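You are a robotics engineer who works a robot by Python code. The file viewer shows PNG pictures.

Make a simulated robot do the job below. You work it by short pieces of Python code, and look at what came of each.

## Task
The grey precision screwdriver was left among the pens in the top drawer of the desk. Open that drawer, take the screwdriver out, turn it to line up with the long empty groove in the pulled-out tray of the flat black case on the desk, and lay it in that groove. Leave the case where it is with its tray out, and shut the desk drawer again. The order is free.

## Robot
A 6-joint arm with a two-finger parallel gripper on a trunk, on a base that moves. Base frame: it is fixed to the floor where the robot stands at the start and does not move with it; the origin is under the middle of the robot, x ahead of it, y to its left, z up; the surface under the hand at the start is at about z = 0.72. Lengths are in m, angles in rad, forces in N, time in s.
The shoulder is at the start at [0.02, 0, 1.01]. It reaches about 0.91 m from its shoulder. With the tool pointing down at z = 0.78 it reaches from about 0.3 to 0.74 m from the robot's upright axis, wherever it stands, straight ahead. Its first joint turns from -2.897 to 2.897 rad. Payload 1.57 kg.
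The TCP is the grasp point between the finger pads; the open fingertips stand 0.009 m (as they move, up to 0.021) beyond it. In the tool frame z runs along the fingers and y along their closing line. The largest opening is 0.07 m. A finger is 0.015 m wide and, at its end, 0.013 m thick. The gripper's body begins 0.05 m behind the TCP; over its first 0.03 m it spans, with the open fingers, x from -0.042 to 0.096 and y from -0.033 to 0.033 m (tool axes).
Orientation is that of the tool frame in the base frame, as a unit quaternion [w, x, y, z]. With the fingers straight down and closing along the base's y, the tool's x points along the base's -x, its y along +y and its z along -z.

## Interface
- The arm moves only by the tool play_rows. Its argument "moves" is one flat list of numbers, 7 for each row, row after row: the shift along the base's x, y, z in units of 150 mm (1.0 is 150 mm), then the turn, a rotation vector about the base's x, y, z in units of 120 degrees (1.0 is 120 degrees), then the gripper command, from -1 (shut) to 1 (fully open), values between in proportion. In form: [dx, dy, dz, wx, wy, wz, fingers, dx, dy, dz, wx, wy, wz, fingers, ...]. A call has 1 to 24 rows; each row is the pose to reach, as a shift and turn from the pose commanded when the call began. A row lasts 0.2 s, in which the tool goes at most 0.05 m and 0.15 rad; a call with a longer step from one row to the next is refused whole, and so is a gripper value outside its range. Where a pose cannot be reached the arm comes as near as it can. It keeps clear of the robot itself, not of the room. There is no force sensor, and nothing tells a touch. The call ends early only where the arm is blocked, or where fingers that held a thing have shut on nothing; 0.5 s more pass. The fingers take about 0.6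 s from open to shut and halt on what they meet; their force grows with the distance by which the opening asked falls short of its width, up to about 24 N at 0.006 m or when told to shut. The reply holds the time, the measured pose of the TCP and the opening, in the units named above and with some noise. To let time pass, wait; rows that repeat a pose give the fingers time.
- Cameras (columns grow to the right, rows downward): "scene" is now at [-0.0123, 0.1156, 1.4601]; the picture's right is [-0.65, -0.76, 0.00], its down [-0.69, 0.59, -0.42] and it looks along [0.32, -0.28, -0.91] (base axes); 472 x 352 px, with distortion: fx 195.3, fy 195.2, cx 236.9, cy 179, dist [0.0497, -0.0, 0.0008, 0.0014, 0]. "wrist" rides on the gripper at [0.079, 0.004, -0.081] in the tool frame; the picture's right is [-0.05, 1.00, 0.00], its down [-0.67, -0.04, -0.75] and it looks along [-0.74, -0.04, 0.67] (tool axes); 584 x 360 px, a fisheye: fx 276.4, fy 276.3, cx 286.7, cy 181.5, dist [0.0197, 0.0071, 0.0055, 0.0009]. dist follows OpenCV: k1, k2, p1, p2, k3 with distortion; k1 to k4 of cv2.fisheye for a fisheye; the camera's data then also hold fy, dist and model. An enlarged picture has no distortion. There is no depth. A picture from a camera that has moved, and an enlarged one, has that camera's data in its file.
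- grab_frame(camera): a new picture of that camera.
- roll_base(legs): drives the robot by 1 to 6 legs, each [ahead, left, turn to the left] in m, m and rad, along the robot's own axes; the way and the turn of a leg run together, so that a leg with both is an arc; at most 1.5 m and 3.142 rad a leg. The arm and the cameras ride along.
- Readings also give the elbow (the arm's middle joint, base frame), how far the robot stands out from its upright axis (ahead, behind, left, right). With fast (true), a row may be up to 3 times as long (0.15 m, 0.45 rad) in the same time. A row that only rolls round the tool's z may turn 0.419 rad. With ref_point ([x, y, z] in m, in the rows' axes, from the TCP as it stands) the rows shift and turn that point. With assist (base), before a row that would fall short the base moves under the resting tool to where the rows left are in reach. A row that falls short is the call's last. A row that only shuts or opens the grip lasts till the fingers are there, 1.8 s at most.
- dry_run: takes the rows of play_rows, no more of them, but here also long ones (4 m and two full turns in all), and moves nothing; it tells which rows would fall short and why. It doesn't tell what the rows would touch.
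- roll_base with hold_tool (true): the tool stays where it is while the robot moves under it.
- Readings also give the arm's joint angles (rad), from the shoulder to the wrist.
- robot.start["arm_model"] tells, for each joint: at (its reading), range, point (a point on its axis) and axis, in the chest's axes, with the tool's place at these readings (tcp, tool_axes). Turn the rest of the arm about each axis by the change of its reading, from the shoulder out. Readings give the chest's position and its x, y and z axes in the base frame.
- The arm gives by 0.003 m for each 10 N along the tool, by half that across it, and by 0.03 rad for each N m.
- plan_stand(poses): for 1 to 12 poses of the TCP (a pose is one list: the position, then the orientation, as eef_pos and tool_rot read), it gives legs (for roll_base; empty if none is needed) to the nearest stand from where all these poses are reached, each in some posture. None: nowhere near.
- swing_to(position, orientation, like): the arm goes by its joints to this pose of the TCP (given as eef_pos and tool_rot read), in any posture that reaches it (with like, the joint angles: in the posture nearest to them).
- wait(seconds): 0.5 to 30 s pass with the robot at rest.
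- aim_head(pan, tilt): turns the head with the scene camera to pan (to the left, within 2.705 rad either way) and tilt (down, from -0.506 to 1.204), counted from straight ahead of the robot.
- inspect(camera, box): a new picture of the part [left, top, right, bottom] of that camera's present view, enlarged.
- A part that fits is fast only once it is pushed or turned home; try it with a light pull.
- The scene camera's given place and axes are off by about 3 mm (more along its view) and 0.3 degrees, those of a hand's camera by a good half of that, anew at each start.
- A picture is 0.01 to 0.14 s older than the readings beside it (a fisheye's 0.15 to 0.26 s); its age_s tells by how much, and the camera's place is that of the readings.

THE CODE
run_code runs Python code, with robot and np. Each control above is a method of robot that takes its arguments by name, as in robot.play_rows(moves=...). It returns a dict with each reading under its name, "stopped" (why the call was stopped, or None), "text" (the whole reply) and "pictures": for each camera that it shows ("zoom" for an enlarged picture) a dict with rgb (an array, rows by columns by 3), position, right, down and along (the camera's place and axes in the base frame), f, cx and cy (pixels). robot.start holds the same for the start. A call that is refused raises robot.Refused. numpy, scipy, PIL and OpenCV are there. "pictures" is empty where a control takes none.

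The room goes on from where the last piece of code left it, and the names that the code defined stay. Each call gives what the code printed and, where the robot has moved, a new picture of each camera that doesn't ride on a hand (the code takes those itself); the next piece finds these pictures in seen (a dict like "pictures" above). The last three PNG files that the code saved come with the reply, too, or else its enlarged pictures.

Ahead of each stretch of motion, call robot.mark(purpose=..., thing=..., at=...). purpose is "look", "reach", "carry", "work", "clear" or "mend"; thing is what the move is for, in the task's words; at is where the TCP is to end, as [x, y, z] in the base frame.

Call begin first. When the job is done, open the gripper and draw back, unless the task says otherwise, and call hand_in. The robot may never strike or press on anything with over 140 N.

Request:
begin()

```text
The code runs in /workdir/runs/start0.
time_s: 0.0
eef_pos: [0.4778, 0.0595, 0.9773]
tool_rot: [-0.001, 0.0, 1.0, -0.001]
width: 0.0696
joint angles: [-0.129, 0.309, 0.0, 1.871, 0.0, 0.96, 0.129]
elbow: [0.1646, 0.0179, 1.3459]
robot x, y, heading: [0.0032, -0.0015, -0.003]
stands out: [0.528, 0.366, 0.328, 0.327]
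chest position: [0.0013, 0.0009, 1.0078]
chest axes: [[1.0, 0.0, -0.0012], [0.0, 1.0, -0.0009], [0.0012, 0.0009, 1.0]]
head pan, tilt: [-0.71, 1.136]
at 0 s; pictures: scene
```

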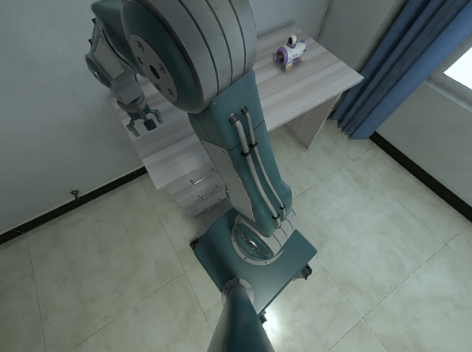

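```python
import json
print({k:(v if k not in('pictures',) else list(v.keys())) for k,v in robot.start.items()})
from PIL import Image
r=robot.grab_frame(camera="wrist")
print(r['text'])
p=r['pictures']['wrist']
print({k:v for k,v in p.items() if k!='rgb'})
Image.fromarray(p['rgb']).resize((1168,720),Image.LANCZOS).save('w0.png')
r=robot.grab_frame(camera="scene")
s=r['pictures']['scene']
print({k:v for k,v in s.items() if k!='rgb'})
Image.fromarray(s['rgb']).resize((1416,1056),Image.LANCZOS).save('s0.png')
```

```text
{'stopped': None, 'text': 'time_s: 0.0\neef_pos: [0.4778, 0.0595, 0.9773]\ntool_rot: [-0.001, 0.0, 1.0, -0.001]\nwidth: 0.0696\njoint angles: [-0.129, 0.309, 0.0, 1.871, 0.0, 0.96, 0.129]\nelbow: [0.1646, 0.0179, 1.3459]\nrobot x, y, heading: [0.0032, -0.0015, -0.003]\nstands out: [0.528, 0.366, 0.328, 0.327]\nchest position: [0.0013, 0.0009, 1.0078]\nchest axes: [[1.0, 0.0, -0.0012], [0.0, 1.0, -0.0009], [0.0012, 0.0009, 1.0]]\nhead pan, tilt: [-0.71, 1.136]', 'time_s': 0.0, 'eef_pos': [0.4778, 0.0595, 0.9773], 'tool_rot': [-0.001, 0.0, 1.0, -0.001], 'width': 0.0696, 'joint angles': [-0.129, 0.309, 0.0, 1.871, 0.0, 0.96, 0.129], 'elbow': [0.1646, 0.0179, 1.3459], 'robot x, y, heading': [0.0032, -0.0015, -0.003], 'stands out': [0.528, 0.366, 0.328, 0.327], 'chest position': [0.0013, 0.0009, 1.0078], 'chest axes': [[1.0, 0.0, -0.0012], [0.0, 1.0, -0.0009], [0.0012, 0.0009, 1.0]], 'head pan, tilt': [-0.71, 1.136], 'pictures': ['scene', 'wrist'], 'arm_model': {'at': [-0.12863, 0.30945, 0.0, 1.87169, 0.0, 0.96045, 0.12846], 'range': [[-2.86234, 2.86234], [-1.46608, 2.05949], [0.0, 0.0], [0.03491, 2.56563], [-2.86234, 2.86234], [-2.00713, 2.00713], [-3.00197, 3.00197]], 'point': [[0.019, -0.0008, -0.1664], [0.0188, -0.0009, 0.0011], [0.0515, 0.0032, 0.1047], [0.1637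, 0.0176, 0.3347], [0.2784, 0.0324, 0.3004], [0.4763, 0.0581, 0.1611], [0.4764, 0.0582, 0.0911]], 'axis': [[0.0012, 0.0009, -1.0], [-0.1282, 0.9917, 0.0007], [0.0, 0.0, 0.0], [-0.1282, 0.9917, 0.0007], [0.8133, 0.1056, -0.5722], [-0.1282, 0.9917, 0.0007], [0.0011, 0.0009, -1.0]], 'slides': [False, False, False, False, False, False, False], 'tcp': [0.4765, 0.0583, -0.03], 'tool_axes': [[-1.0, 0.0, -0.0011], [0.0, 1.0, 0.0009], [0.0011, 0.0009, -1.0]]}}
taken
{'position': array([0.3998, 0.0639, 1.0575]), 'right': array([ 5.320e-02,  9.986e-01, -1.000e-04]), 'down': array([ 0.6659, -0.0354,  0.7453]), 'along': array([ 0.7442, -0.0397, -0.6668]), 'f': 276.4, 'cx': 286.7, 'cy': 181.5, 'fy': 276.3, 'dist': array([0.0197, 0.0071, 0.0055, 0.0009]), 'model': 'fisheye', 'age_s': 0.19}
{'position': array([-0.0123,  0.1156,  1.4601]), 'right': array([-0.6518, -0.7584,  0.0014]), 'down': array([-0.6884,  0.5908, -0.4208]), 'along': array([ 0.3183, -0.2753, -0.9071]), 'f': 195.3, 'cx': 236.9, 'cy': 179.0, 'fy': 195.2, 'dist': array([ 0.0497, -0.    ,  0.0008,  0.0014,  0.    ]), 'model': 'radial', 'age_s': 0.116}
at 0 s; pictures: w0.png, s0.png
```

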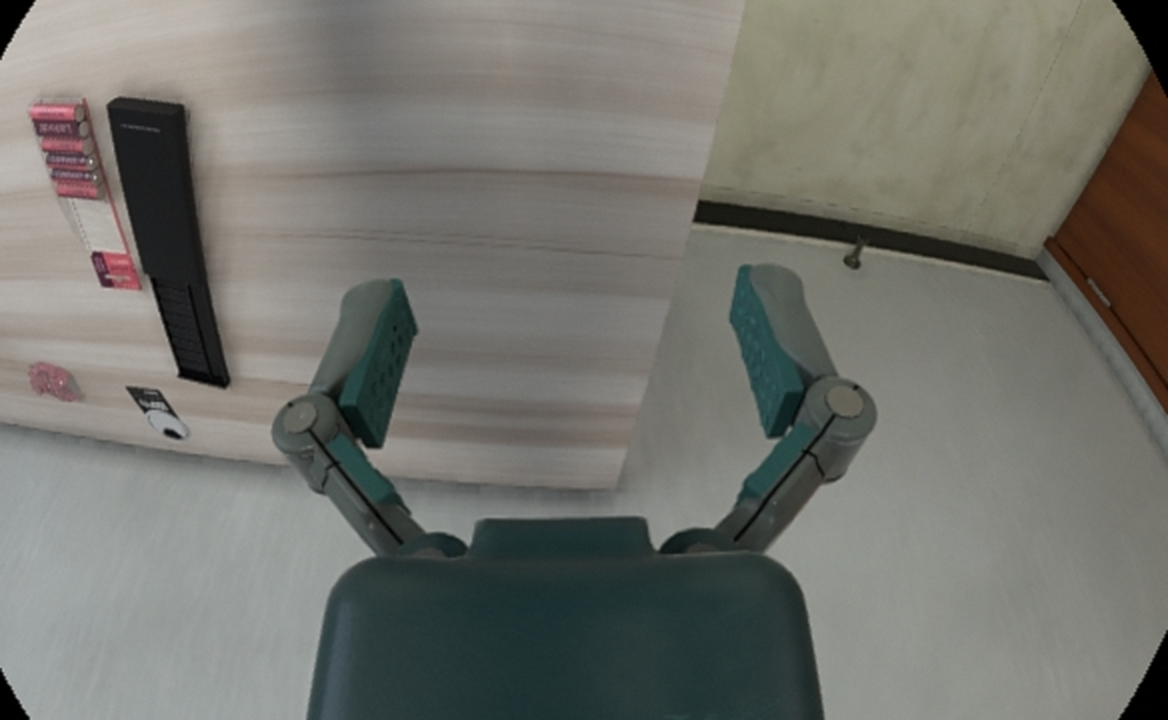

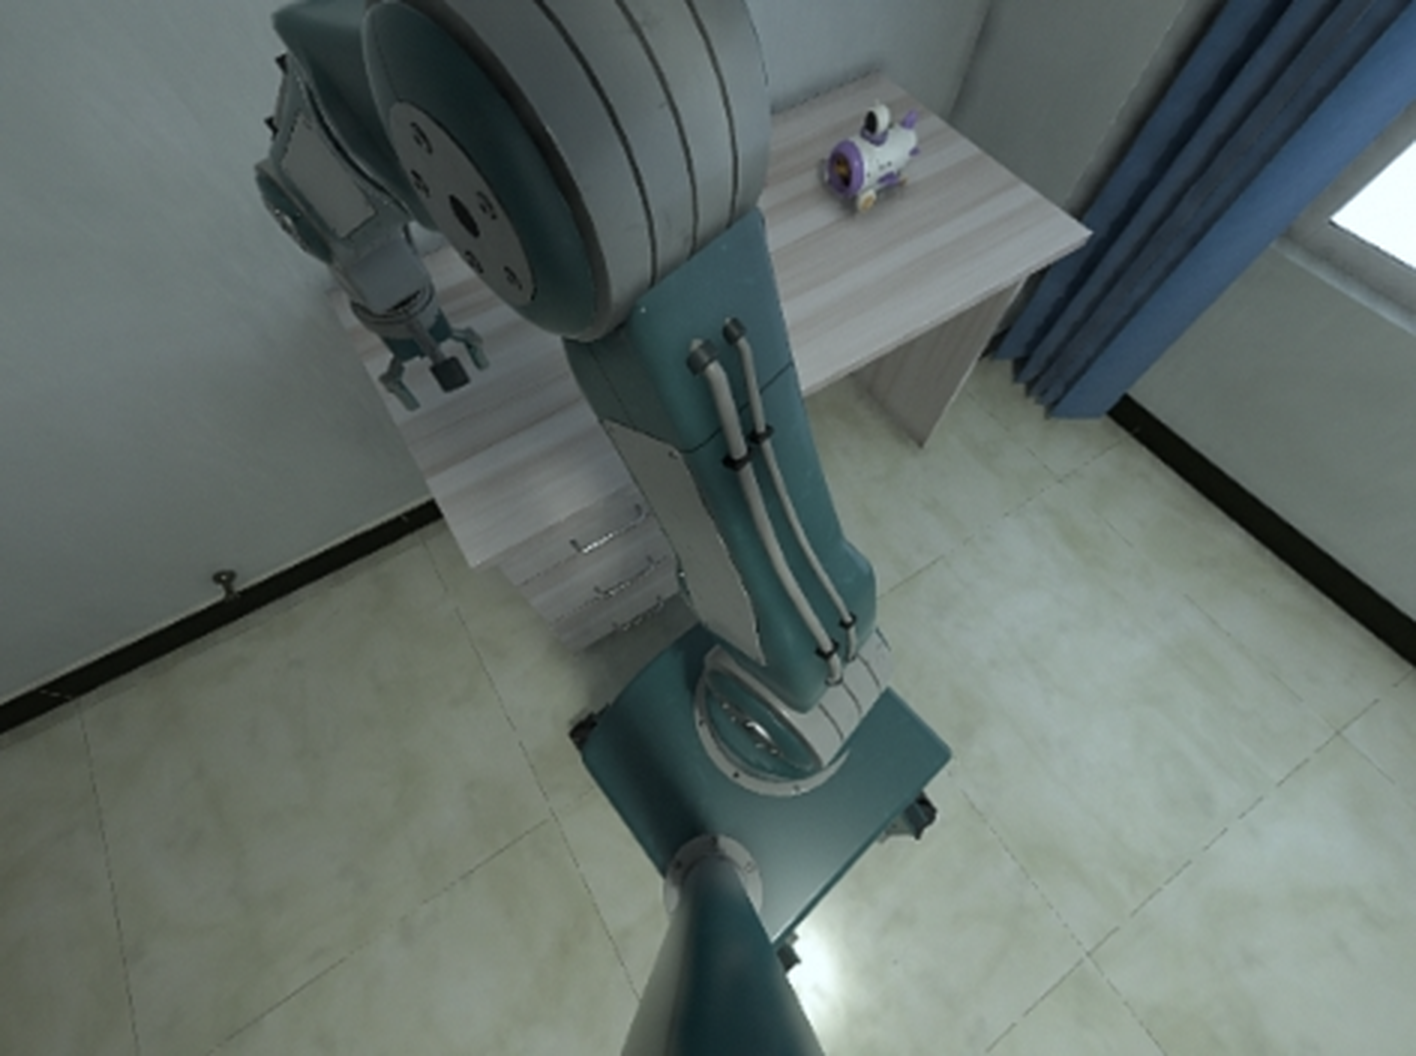

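```python
import cv2
from scipy.spatial.transform import Rotation as Rot
def ray(p,u,v):
    f=p['f']; fy=p.get('fy',f) or f
    K=np.array([[f,0,p['cx']],[0,fy,p['cy']],[0,0,1.]])
    pt=np.array([[[u,v]]],float)
    m=p.get('model')
    if m=='fisheye':
        x,y=cv2.fisheye.undistortPoints(pt,K,np.array(p['dist'],float))[0,0]
    elif m=='radial':
        x,y=cv2.undistortPoints(pt,K,np.array(p['dist'],float))[0,0]
    else:
        x,y=(u-p['cx'])/f,(v-p['cy'])/fy
    d=x*np.array(p['right'])+y*np.array(p['down'])+np.array(p['along'])
    return np.array(p['position']),d/np.linalg.norm(d)
def hit(p,u,v,z):
    o,d=ray(p,u,v); return o+d*(z-o[2])/d[2]
def proj(p,X):
    X=np.atleast_2d(np.array(X,float))-np.array(p['position'])
    C=np.stack([X@p['right'],X@p['down'],X@p['along']],1)
    f=p['f']; fy=p.get('fy',f) or f
    K=np.array([[f,0,p['cx']],[0,fy,p['cy']],[0,0,1.]])
    m=p.get('model')
    if m=='fisheye':
        return cv2.fisheye.projectPoints(C[:,None,:],np.zeros(3),np.zeros(3),K,np.array(p['dist'],float))[0][:,0]
    d=np.array(p['dist'],float) if m=='radial' else np.zeros(5)
    return cv2.projectPoints(C,np.zeros(3),np.zeros(3),K,d)[0][:,0]
def tri(rs):
    A=np.zeros((3,3));b=np.zeros(3)
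    for o,d in rs:
        M=np.eye(3)-np.outer(d,d);A+=M;b+=M@o
    X=np.linalg.solve(A,b)
    return X,[float(np.linalg.norm(np.cross(X-o,d))) for o,d in rs]
def zoom(cam,box,name):
    r=robot.inspect(camera=cam,box=box); z=r['pictures']['zoom']
    Image.fromarray(z['rgb']).save(name); return z
W0=p;S0=s
np.set_printoptions(precision=4,suppress=True)
z1=zoom('scene',[150,150,240,225],'z1.png')
z2=zoom('wrist',[10,35,170,225],'z2.png')
z3=zoom('wrist',[55,125,135,205],'z3.png')
for z in (z1,z2,z3): print(z['rgb'].shape,{k:v for k,v in z.items() if k!='rgb'})
for u,v in [(470,567),(1092,235),(880,73),(803,388),(330,295)]:
    print(hit(S0,u/3-1/3,v/3-1/3,0.72))
for u,v in [(618,488),(745,0),(110,100),(185,103),(228,385),(180,375)]:
    print(hit(W0,u/2-.25,v/2-.25,0.72))
```

```text
(351, 472, 3) {'position': array([-0.0123,  0.1156,  1.4601]), 'right': array([-0.6518, -0.7584,  0.0014]), 'down': array([-0.6884,  0.5908, -0.4208]), 'along': array([ 0.3183, -0.2753, -0.9071]), 'f': 915.0, 'cx': 430.6, 'cy': 135.8, 'age_s': 0.116}
(584, 584, 3) {'position': array([0.3998, 0.0639, 1.0575]), 'right': array([ 0.0532,  0.9986, -0.0001]), 'down': array([ 0.6659, -0.0354,  0.7453]), 'along': array([ 0.7442, -0.0397, -0.6668]), 'f': 477.1, 'cx': 799.1, 'cy': 447.9, 'age_s': 0.19}
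(584, 584, 3) {'position': array([0.3998, 0.0639, 1.0575]), 'right': array([ 0.0532,  0.9986, -0.0001]), 'down': array([ 0.6659, -0.0354,  0.7453]), 'along': array([ 0.7442, -0.0397, -0.6668]), 'f': 1193.5, 'cx': 1308.8, 'cy': 385.9, 'age_s': 0.19}
[0.4275 0.1669 0.72  ]
[ 0.2586 -0.9994  0.72  ]
[ 0.8348 -1.0779  0.72  ]
[ 0.3514 -0.3876  0.72  ]
[1.0027 0.0832 0.72  ]
[1.0133 0.0866 0.72  ]
[0.4637 0.1605 0.72  ]
[ 0.4664 -0.2832  0.72  ]
[ 0.487  -0.2151  0.72  ]
[ 0.7917 -0.3382  0.72  ]
[ 0.7723 -0.3987  0.72  ]
at 0 s; pictures: z1.png, z2.png, z3.png
```

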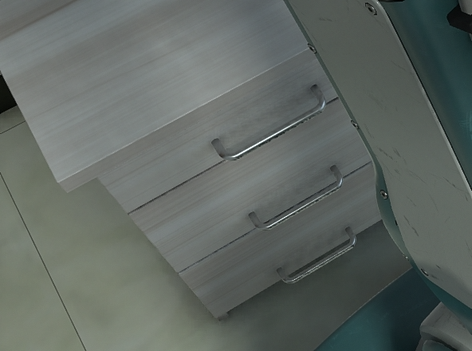

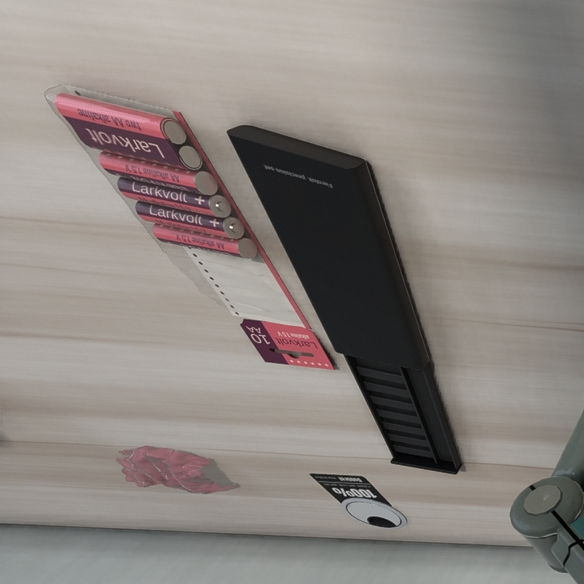

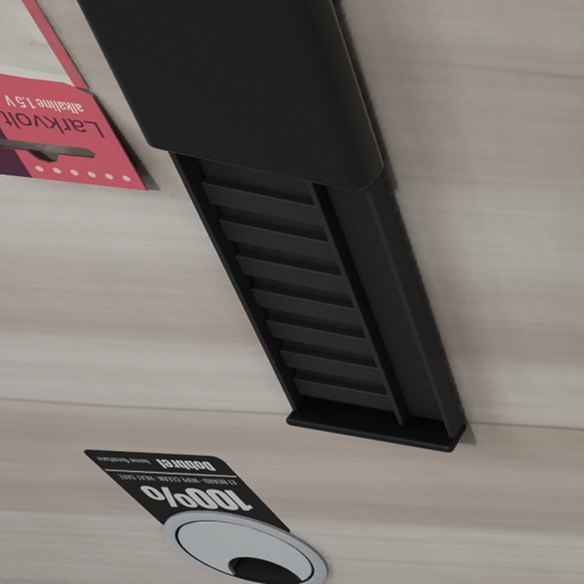

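```python
z4=zoom('scene',[183,160,223,190],'z4.png')
Image.fromarray(z4['rgb']).resize((1416,1056),Image.LANCZOS).save('z4.png')
print(z4['rgb'].shape,z4['f'],z4['cx'],z4['cy'])
Image.fromarray(z1['rgb']).resize((1416,1053),Image.LANCZOS).save('z1.png')
print('floor corner',hit(z1,220,320,0))
print('desk corner',hit(z1,58,182,0.72),hit(z1,310,47,0.72))
# desk corner triangulation
print(tri([ray(S0,330/3-1/3,295/3-1/3),ray(W0,618/2-.25,488/2-.25)]))
print('right leg',hit(S0,922/3,446/3,0))
for zz in (0.2,0.3,0.4):
    print([hit(S0,u/3,v/3,zz)[:2] for u,v in [(582,755),(700,627),(950,752),(770,945)]])
```

```text
(351, 472, 3) 2286.3 632.1 222.0
floor corner [0.473  0.1424 0.    ]
desk corner [0.4251 0.1661 0.72  ] [ 0.39   -0.0831  0.72  ]
(array([0.9682, 0.0846, 0.745 ]), [0.0003421387446546744, 0.0003421387446546503])
right leg [ 0.3199 -0.9903  0.    ]
[array([0.2326, 0.2435]), array([ 0.2789, -0.1059]), array([-0.2408, -0.3207]), array([-0.2377,  0.1702])]
[array([0.2131, 0.2333]), array([ 0.2558, -0.0883]), array([-0.2227, -0.2861]), array([-0.2199,  0.1659])]
[array([0.1937, 0.2232]), array([ 0.2327, -0.0707]), array([-0.2046, -0.2515]), array([-0.202 ,  0.1616])]
at 0 s; pictures: z4.png, z1.png
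```

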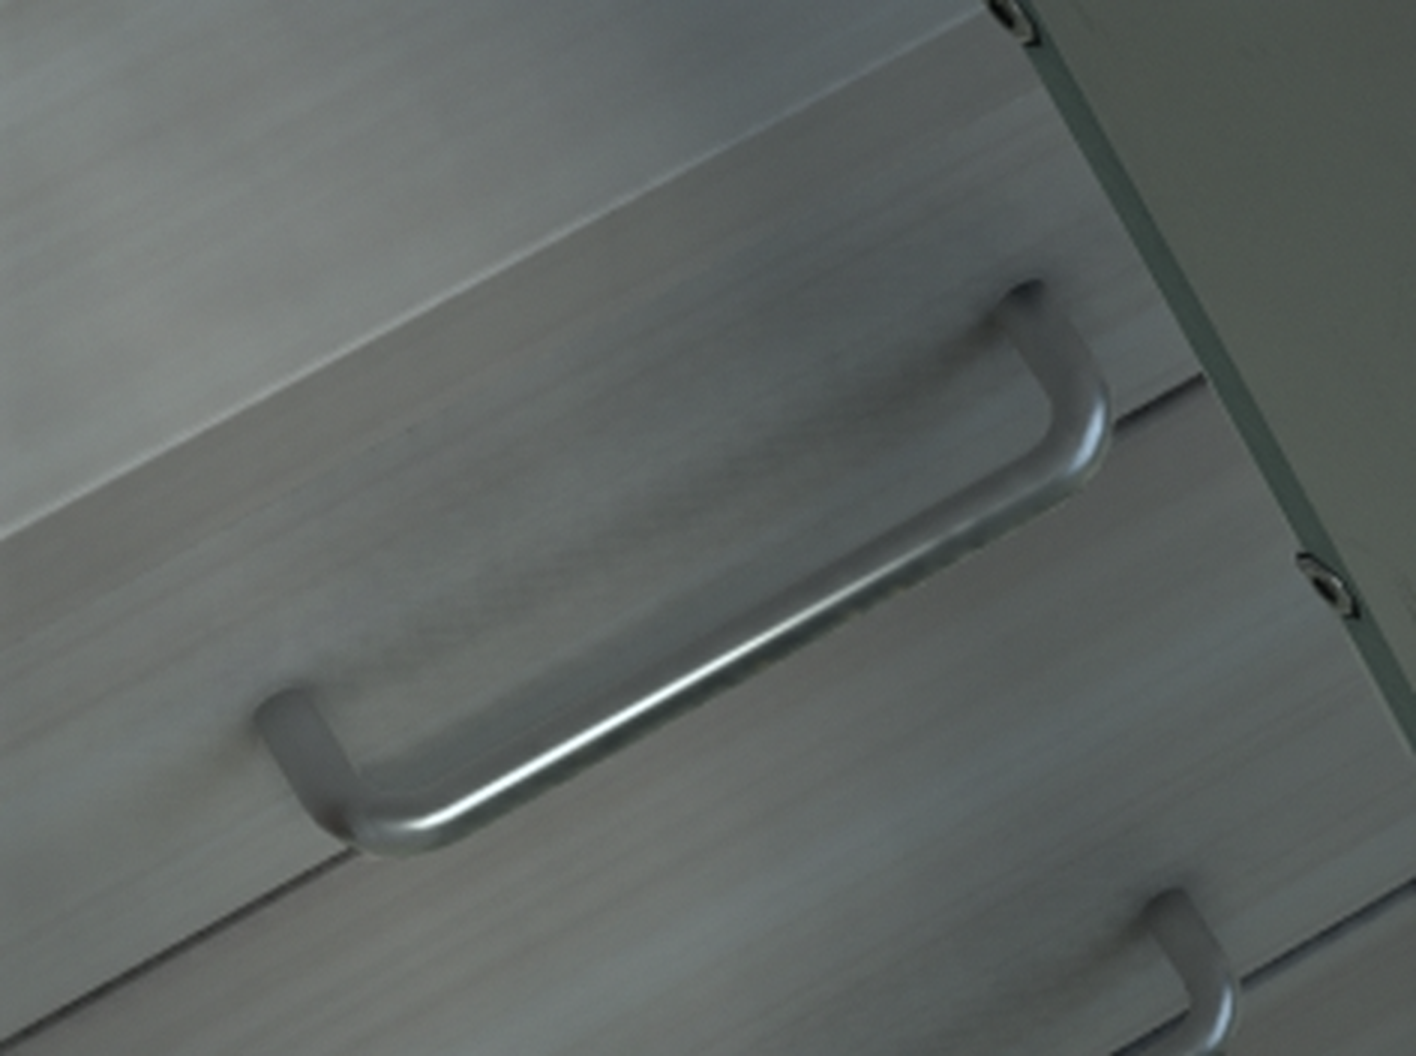

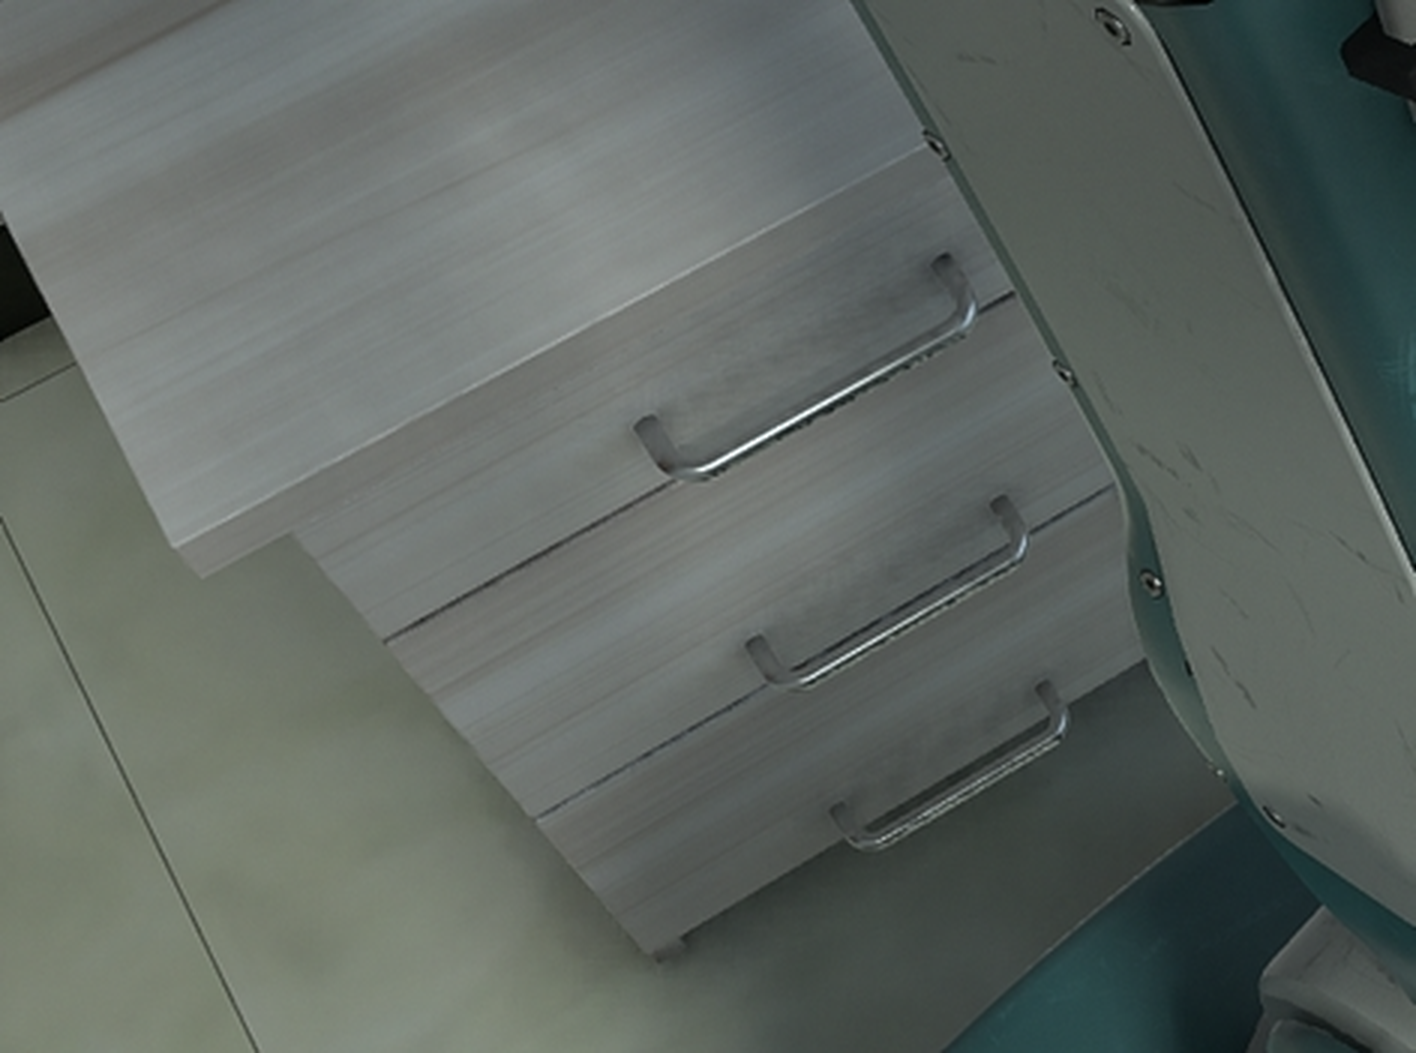

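```python
th=np.radians(-8.2); N=np.array([np.cos(th),np.sin(th),0]); L=np.array([-np.sin(th),np.cos(th),0]); Z=np.array([0,0,1.])
def D(X): X=np.array(X); return np.array([X@N,X@L,X[2]])
def B(a,b,c): return a*N+b*L+c*Z
def hitp(p,u,v,n,c):
    o,d=ray(p,u,v); return o+d*(c-o@n)/(d@n)
print(D(hit(z1,220,320,0)),D(hit(z1,58,182,.72)),D(hit(S0,922/3,446/3,0)))
t=lambda u:(u+.5)/3-.5
for c in (0.41,0.42,0.43):
    a=hitp(z4,t(282),t(712),N,c);b=hitp(z4,t(1022),t(302),N,c)
    print(c,D(a),D(b),D(hit(z4,t(740),t(668),a[2])),'gap',D(hitp(z1,t(385),t(642),N,c)),D(hitp(z1,t(537),t(820),N,c)),D(hitp(z1,t(650),t(955),N,c)))
print(robot.plan_stand.__doc__)
```

```text
[0.4478 0.2084 0.    ] [0.397 0.225 0.72 ] [ 0.4578 -0.9346  0.    ]
0.41 [0.41   0.0894 0.6209] [ 0.41   -0.0248  0.6228] [0.3827 0.0344 0.6209] gap [0.41   0.2004 0.5735] [0.41   0.2012 0.361 ] [0.41   0.2029 0.1328]
0.42 [0.42   0.0889 0.6017] [ 0.42   -0.028   0.6037] [0.3921 0.0326 0.6017] gap [0.42   0.2024 0.5533] [0.42   0.2032 0.3359] [0.42   0.2049 0.1026]
0.43 [0.43   0.0883 0.5826] [ 0.43   -0.0311  0.5846] [0.4015 0.0308 0.5826] gap [0.43   0.2044 0.533 ] [0.43   0.2052 0.3108] [0.43   0.207  0.0723]
None
at 0 s; pictures: none, as the robot has not moved
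```

```python
img=cv2.resize(S0['rgb'],None,fx=3,fy=3,interpolation=cv2.INTER_CUBIC)
def draw(img,p,pts,sc,col=(255,0,0),closed=True):
    pts=np.array(pts); P=[]
    n=len(pts)
    for i in range(n if closed else n-1):
        for s_ in np.linspace(0,1,12): P.append(pts[i]*(1-s_)+pts[(i+1)%n]*s_)
    uv=(proj(p,P)+.5)*sc-.5
    cv2.polylines(img,[np.round(uv*16).astype(np.int32)],False,col,1,cv2.LINE_AA,4)
c=B(0.12,-0.43,0); h=np.radians(35-8.2)
Rz=lambda a:Rot.from_rotvec([0,0,a]).as_matrix()
out=[c+Rz(h)@np.array([x,y,0]) for x,y in [(0.29,0.33),(0.29,-0.33),(-0.36,-0.33),(-0.36,0.33)]]
draw(img,S0,out,3); draw(img,S0,[o+[0,0,.3] for o in out],3,(255,255,0))
draw(img,S0,[B(.43,-.15,0),B(.43,-.15,.69),B(.43,.205,.69),B(.43,.205,0)],3,(0,255,0))
Image.fromarray(img).save('o.png')
print(c,hit(S0,712/3,885/3,0.3))
```

```text
[ 0.0574 -0.4427  0.    ] [-0.0974  0.1842  0.3   ]
at 0 s; pictures: o.png
```

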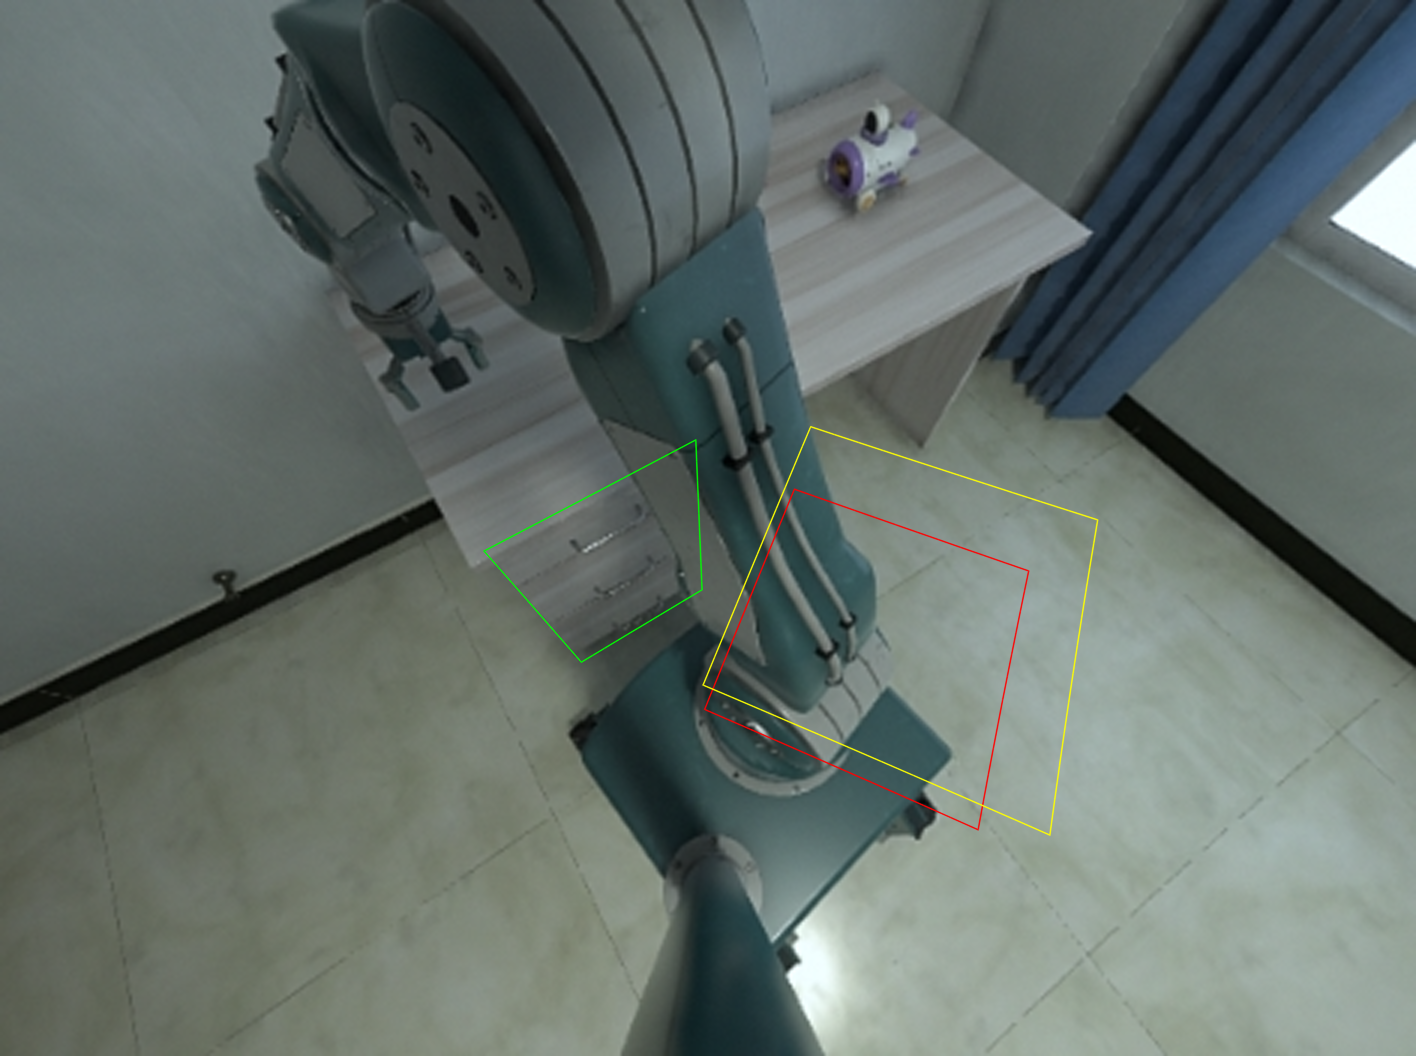

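```python
from scipy.optimize import least_squares
AM=robot.start['arm_model']; q_at=np.array(AM['at']); PT=np.array(AM['point']); AX=np.array(AM['axis']); RG=np.array(AM['range'])
def fk(q):
    R=np.eye(3);t_=np.zeros(3);pts=[]
    for i in range(7):
        pts.append(R@PT[i]+t_)
        if i==2: continue
        Ri=Rot.from_rotvec(AX[i]/np.linalg.norm(AX[i])*(q[i]-q_at[i])).as_matrix()
        t_=R@(PT[i]-Ri@PT[i])+t_;R=R@Ri
    return R@np.array(AM['tcp'])+t_,R@np.array(AM['tool_axes']).T,pts
idx=[0,1,3,4,5,6]
def ik(P,R,cpos,cR,q0):
    Pl=cR.T@(P-cpos);Rl=cR.T@R
    def f(x):
        q=np.zeros(7);q[idx]=x;p_,r_,_=fk(q)
        return np.r_[p_-Pl,0.3*Rot.from_matrix(r_@Rl.T).as_rotvec()]
    s_=least_squares(f,np.clip(np.array(q0)[idx],RG[idx,0]+1e-3,RG[idx,1]-1e-3),bounds=(RG[idx,0],RG[idx,1]))
    q=np.zeros(7);q[idx]=s_.x;return q,np.linalg.norm(s_.fun)
def Rxz(x,z):
    z=np.array(z,float);z/=np.linalg.norm(z);x=np.array(x,float);x=x-z*(x@z);x/=np.linalg.norm(x);return np.stack([x,np.cross(z,x),z],1)
a=np.radians(20); Rh=Rxz(-L,N*np.cos(a)-Z*np.sin(a))
cpos=c+[0,0,1.008];cR=Rz(h);q=q_at
gd=np.array([0.305,-0.119,0]);gd/=np.linalg.norm(gd)
for nm,P,R in [('mid',B(.3,.0,.8),Rxz(-L,N*.5-Z*.8)),('pre',B(.32,.03,.61),Rh),('handle',B(.4,.03,.583),Rh),('out',B(.1,.03,.583),Rh),('rel',B(.05,.03,.6),Rh),('up',B(.15,.03,.8),Rxz(-L-N,-Z)),('pick',B(.26,.03,.56),Rxz(-N,-Z)),('lift',B(.26,.03,.82),Rxz(-N,-Z)),('groove',B(.75,-.21,.74),Rxz(-gd,-Z))]:
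    q,e=ik(P,R,cpos,cR,q);pts=fk(q)[2]
    print(nm,q.round(2),round(e,4),'elbow',D(cR@pts[3]+cpos).round(2),'wrist',D(cR@pts[5]+cpos).round(2))
```

```text
mid [-0.81  0.65  0.    2.09 -1.1   0.63  0.84] 0.0 elbow [ 0.17 -0.17  1.28] wrist [0.2  0.   0.96]
pre [-0.95  1.42  0.    1.58 -1.53  1.22  1.43] 0.0 elbow [ 0.14 -0.06  1.02] wrist [0.14 0.03 0.68]
handle [-0.77  1.5   0.    1.48 -1.7   1.2   1.4 ] 0.0 elbow [ 0.2  -0.06  1.  ] wrist [0.22 0.03 0.65]
out [-1.41  1.54  0.    1.32 -1.05  1.35  1.31] 0.0 elbow [-0.02 -0.09  0.98] wrist [-0.08  0.03  0.65]
rel [-1.49  1.52  0.    1.27 -0.96  1.41  1.27] 0.0 elbow [-0.05 -0.11  0.99] wrist [-0.13  0.03  0.67]
up [-0.93  0.62  0.    2.01  0.    0.52  0.75] 0.0 elbow [ 0.14 -0.18  1.28] wrist [0.15 0.03 0.99]
pick [-0.69  1.24  0.    1.7   0.    0.21  1.3 ] 0.0 elbow [ 0.23 -0.08  1.09] wrist [0.26 0.03 0.75]
lift [-0.69  0.6   0.    1.95  0.    0.59  1.3 ] 0.0 elbow [ 0.2  -0.19  1.29] wrist [0.26 0.03 1.01]
groove [ 0.28  1.14  0.    1.1  -0.    0.9   0.56] 0.0 elbow [ 0.46 -0.31  1.12] wrist [ 0.75 -0.21  0.93]
at 0 s; pictures: none, as the robot has not moved
```

```python
st=robot.start['robot x, y, heading']
dth=h-st[2]; dxy=(Rz(-st[2])@(c-np.array([st[0],st[1],0])))[:2]
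V=np.array([[np.sin(dth),-(1-np.cos(dth))],[1-np.cos(dth),np.sin(dth)]])/dth
v=np.linalg.solve(V,dxy); print(v,dth)
end=c+Rz(h)@np.array([0.475,0.061,0.977])
robot.mark(purpose="reach",thing="top drawer of the desk",at=end.tolist())
r=robot.roll_base(legs=[[float(v[0]),float(v[1]),float(dth)]])
print(r['text'])
r=robot.aim_head(pan=0.2,tilt=1.05)
print(r['text']); last=r
S1=r['pictures']['scene']
W1=robot.grab_frame(camera='wrist')['pictures']['wrist']
Image.fromarray(W1['rgb']).resize((1168,720),Image.LANCZOS).save('w1.png')
Image.fromarray(S1['rgb']).resize((1416,1056),Image.LANCZOS).save('s1.png')
```

```text
[-0.0493 -0.446 ] 0.4707482395344803
time_s: 2.8
eef_pos: [0.4541, -0.1726, 0.9775]
tool_rot: [-0.001, -0.228, 0.974, -0.001]
width: 0.0696
joint angles: [-0.133, 0.309, 0.0, 1.871, -0.002, 0.963, 0.133]
elbow: [0.1889, -0.3482, 1.3455]
robot x, y, heading: [0.0504, -0.4357, 0.459]
stands out: [0.529, 0.374, 0.325, 0.332]
chest position: [0.0524, -0.4381, 1.0088]
chest axes: [[0.896, 0.444, -0.0012], [-0.444, 0.896, -0.0003], [0.001, 0.0008, 1.0]]
head pan, tilt: [-0.71, 1.136]
time_s: 4.4
eef_pos: [0.4543, -0.1722, 0.9776]
tool_rot: [-0.001, -0.228, 0.974, -0.001]
width: 0.0696
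joint angles: [-0.131, 0.311, 0.0, 1.869, -0.002, 0.963, 0.131]
elbow: [0.1889, -0.3482, 1.3455]
robot x, y, heading: [0.0504, -0.4357, 0.459]
stands out: [0.529, 0.374, 0.325, 0.332]
chest position: [0.0524, -0.4363, 1.0098]
chest axes: [[0.896, 0.444, -0.0012], [-0.444, 0.896, -0.0009], [0.0007, 0.0013, 1.0]]
head pan, tilt: [0.201, 1.049]
Traceback (most recent call last):
  File "code7", line 11, in <module>
    S1=r['pictures']['scene']
       ~~~~~~~~~~~~~^^^^^^^^^
KeyError: 'scene'
at 4 s; pictures: scene
```

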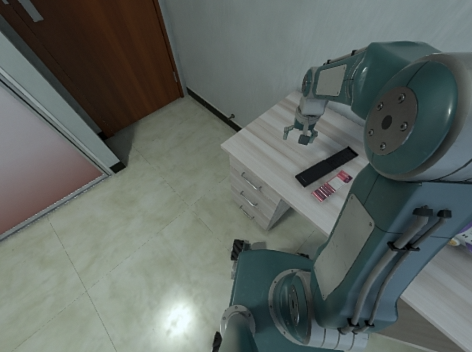

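```python
def save(p,name,sc=2,gain=None):
    im=p['rgb']
    if gain: im=(255*np.clip((im/255.)**gain,0,1)).astype(np.uint8)
    Image.fromarray(im).resize((im.shape[1]*sc,im.shape[0]*sc),Image.LANCZOS).save(name)
def grab(cam): return robot.grab_frame(camera=cam)['pictures'][cam]
def zoom(cam,box,name=None,sc=2,gain=None):
    z=robot.inspect(camera=cam,box=[int(b) for b in box])['pictures']['zoom']
    if name: save(z,name,sc,gain)
    return z
S1=grab('scene');W1=grab('wrist');save(W1,'w1.png')
s1a=zoom('scene',[215,140,295,200],'a.png',3)
s1b=zoom('scene',[290,140,365,196],'b.png',3,0.6)
print(S1['position'])
```

```text
[-0.017  -0.2848  1.4656]
at 4 s; pictures: w1.png, a.png, b.png
```

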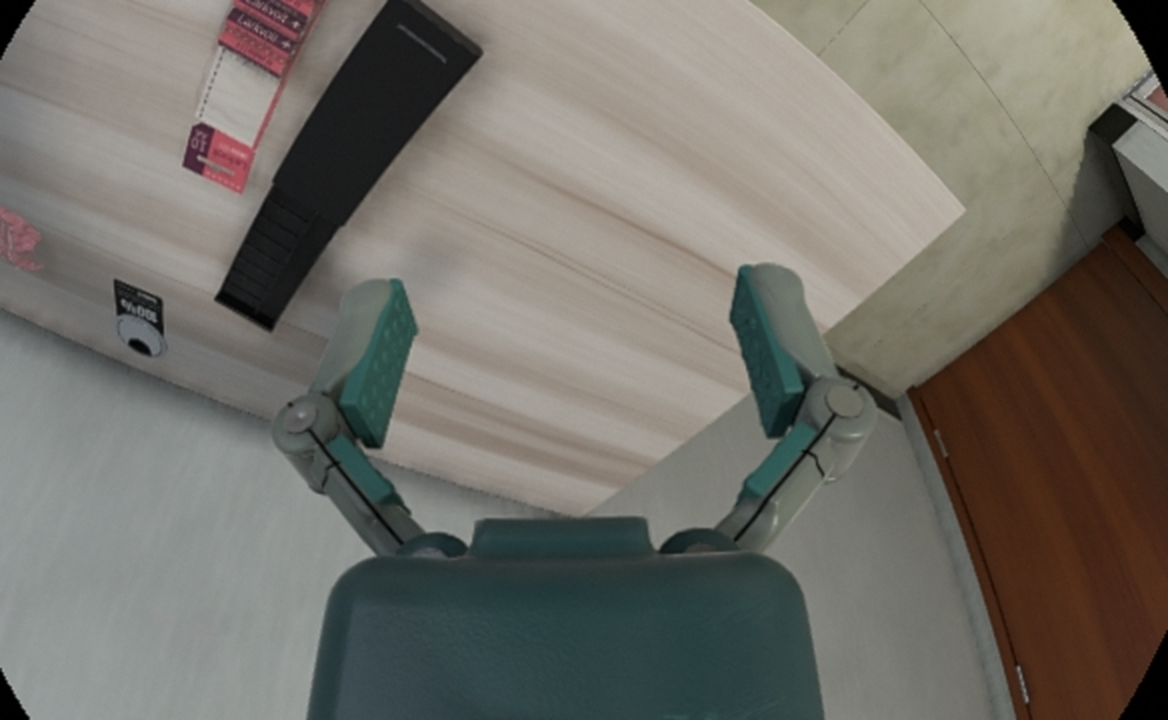

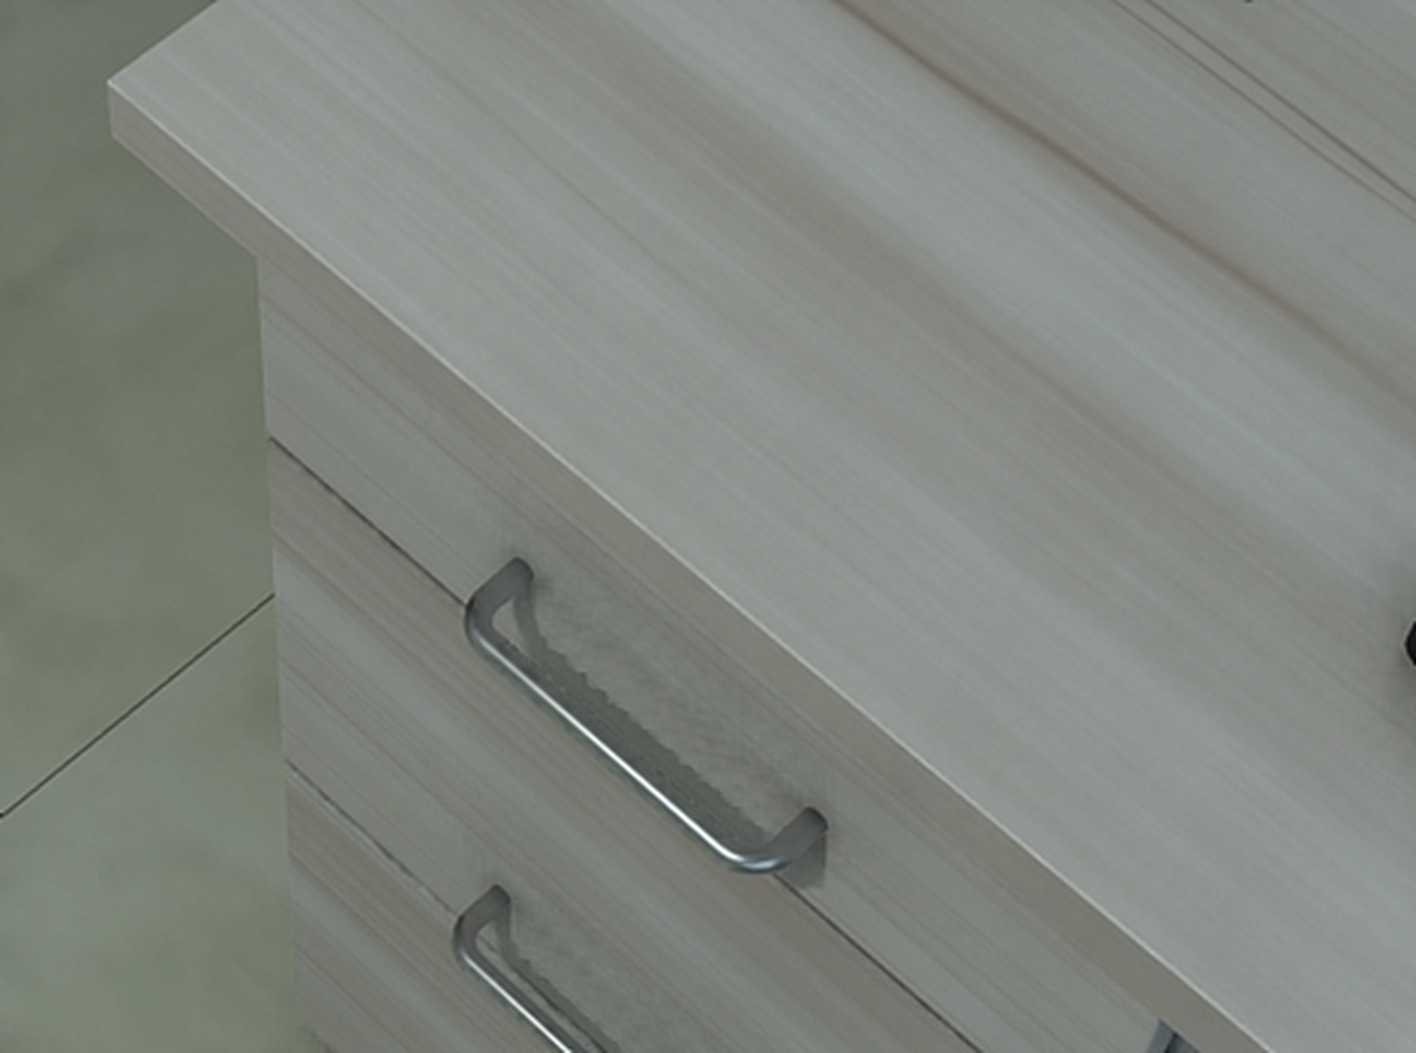

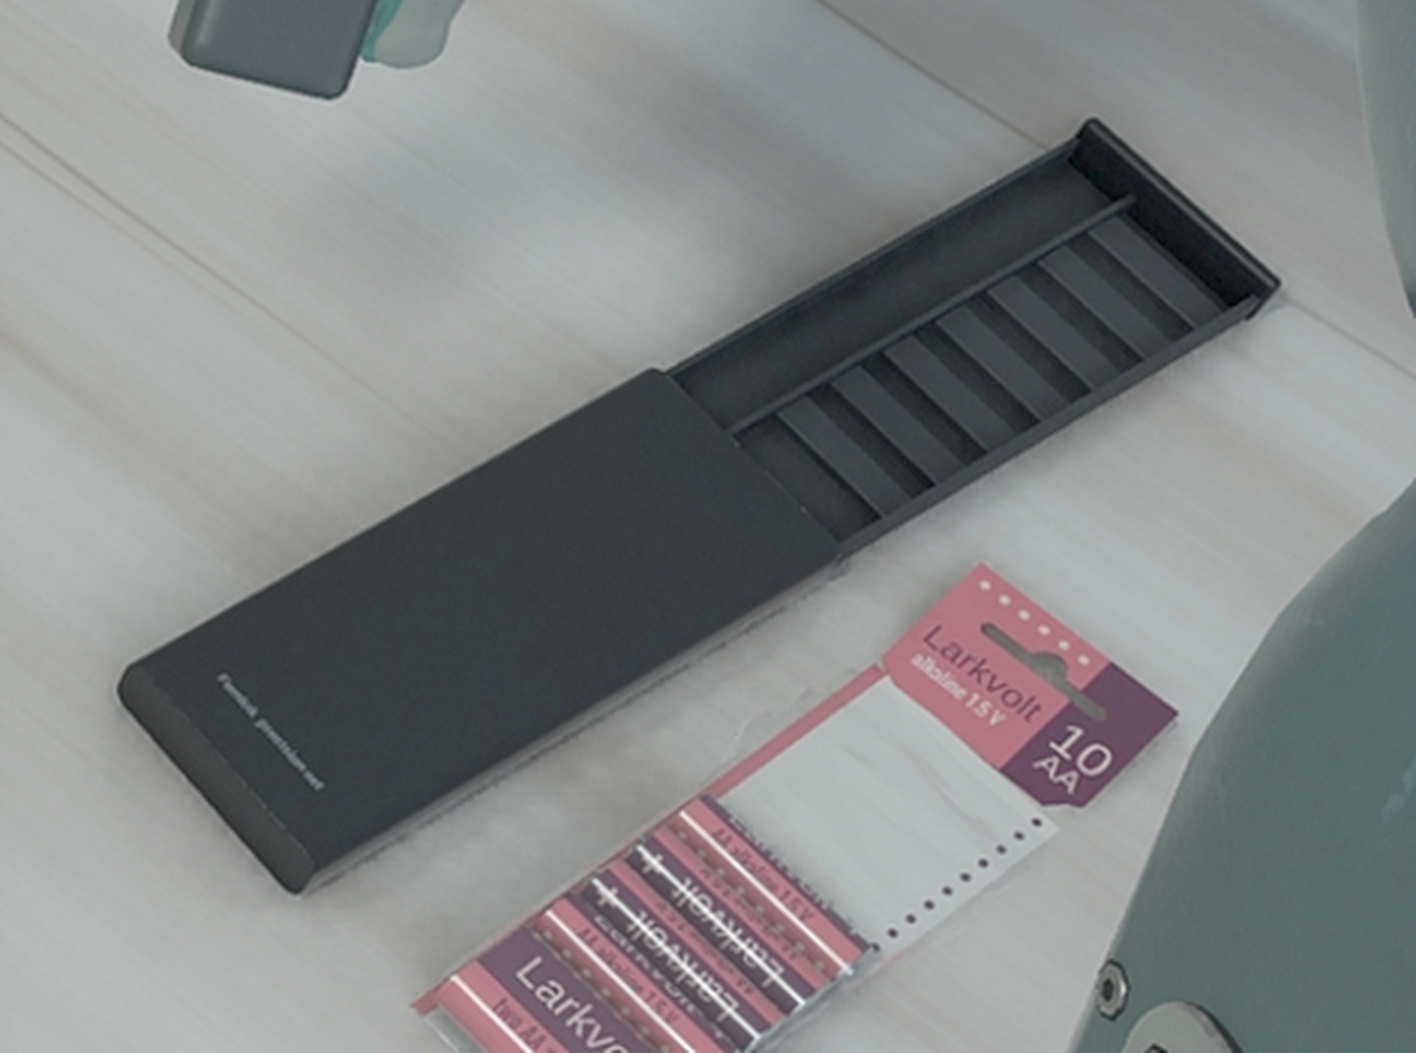

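```python
def R_(p,u,v,sc=1): return ray(p,(u+.5)/sc-.5,(v+.5)/sc-.5)
def T(*a):
    X,e=tri([R_(*x) for x in a]); return X,np.round(np.array(e)*1000,1)
for nm,a_ in [('deskcorner',[(s1a,110,81,3),(z1,175,546,3),(W1,966,210,2)]),
  ('deskcorner s-w',[(s1a,110,81,3),(W1,966,210,2)]),
  ('deskcorner s-s',[(s1a,110,81,3),(z1,175,546,3)]),
  ('postL',[(s1a,519,574,3),(z4,282,712,3)]),('postR',[(s1a,813,824,3),(z4,1022,302,3)]),('gapL',[(s1a,270,438,3),(z1,385,642,3)]),
  ('card',[(s1b,979,563,3),(z3,146,189,1),(W1,242,192,2)]),('divider end',[(s1b,1131,198,3),(z3,404,424,1)])]:
    X,e=T(*a_);print(nm,X,D(X),e)
w1a=zoom('wrist',[85,70,185,170],'a.png',2,0.55)
```

```text
deskcorner [0.4281 0.1647 0.716 ] [0.4002 0.2241 0.716 ] [3.5 1.5 2.3]
deskcorner s-w [0.4261 0.1592 0.7218] [0.399  0.2184 0.7218] [2.2 2.2]
deskcorner s-s [0.4338 0.1669 0.7056] [0.4055 0.2271 0.7056] [0.1 0.1]
postL [0.4455 0.0245 0.5667] [0.4374 0.0878 0.5667] [0.8 0.8]
postR [ 0.4289 -0.0961  0.5675] [ 0.4382 -0.034   0.5675] [0.7 0.7]
gapL [0.4655 0.1415 0.5108] [0.4405 0.2065 0.5108] [0.4 0.4]
card [ 0.6456 -0.3632  0.7215] [ 0.6908 -0.2674  0.7215] [2.1 1.7 0.7]
divider end [ 0.7725 -0.3483  0.7235] [ 0.8143 -0.2346  0.7235] [2.6 2.6]
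at 4 s; pictures: a.png
```

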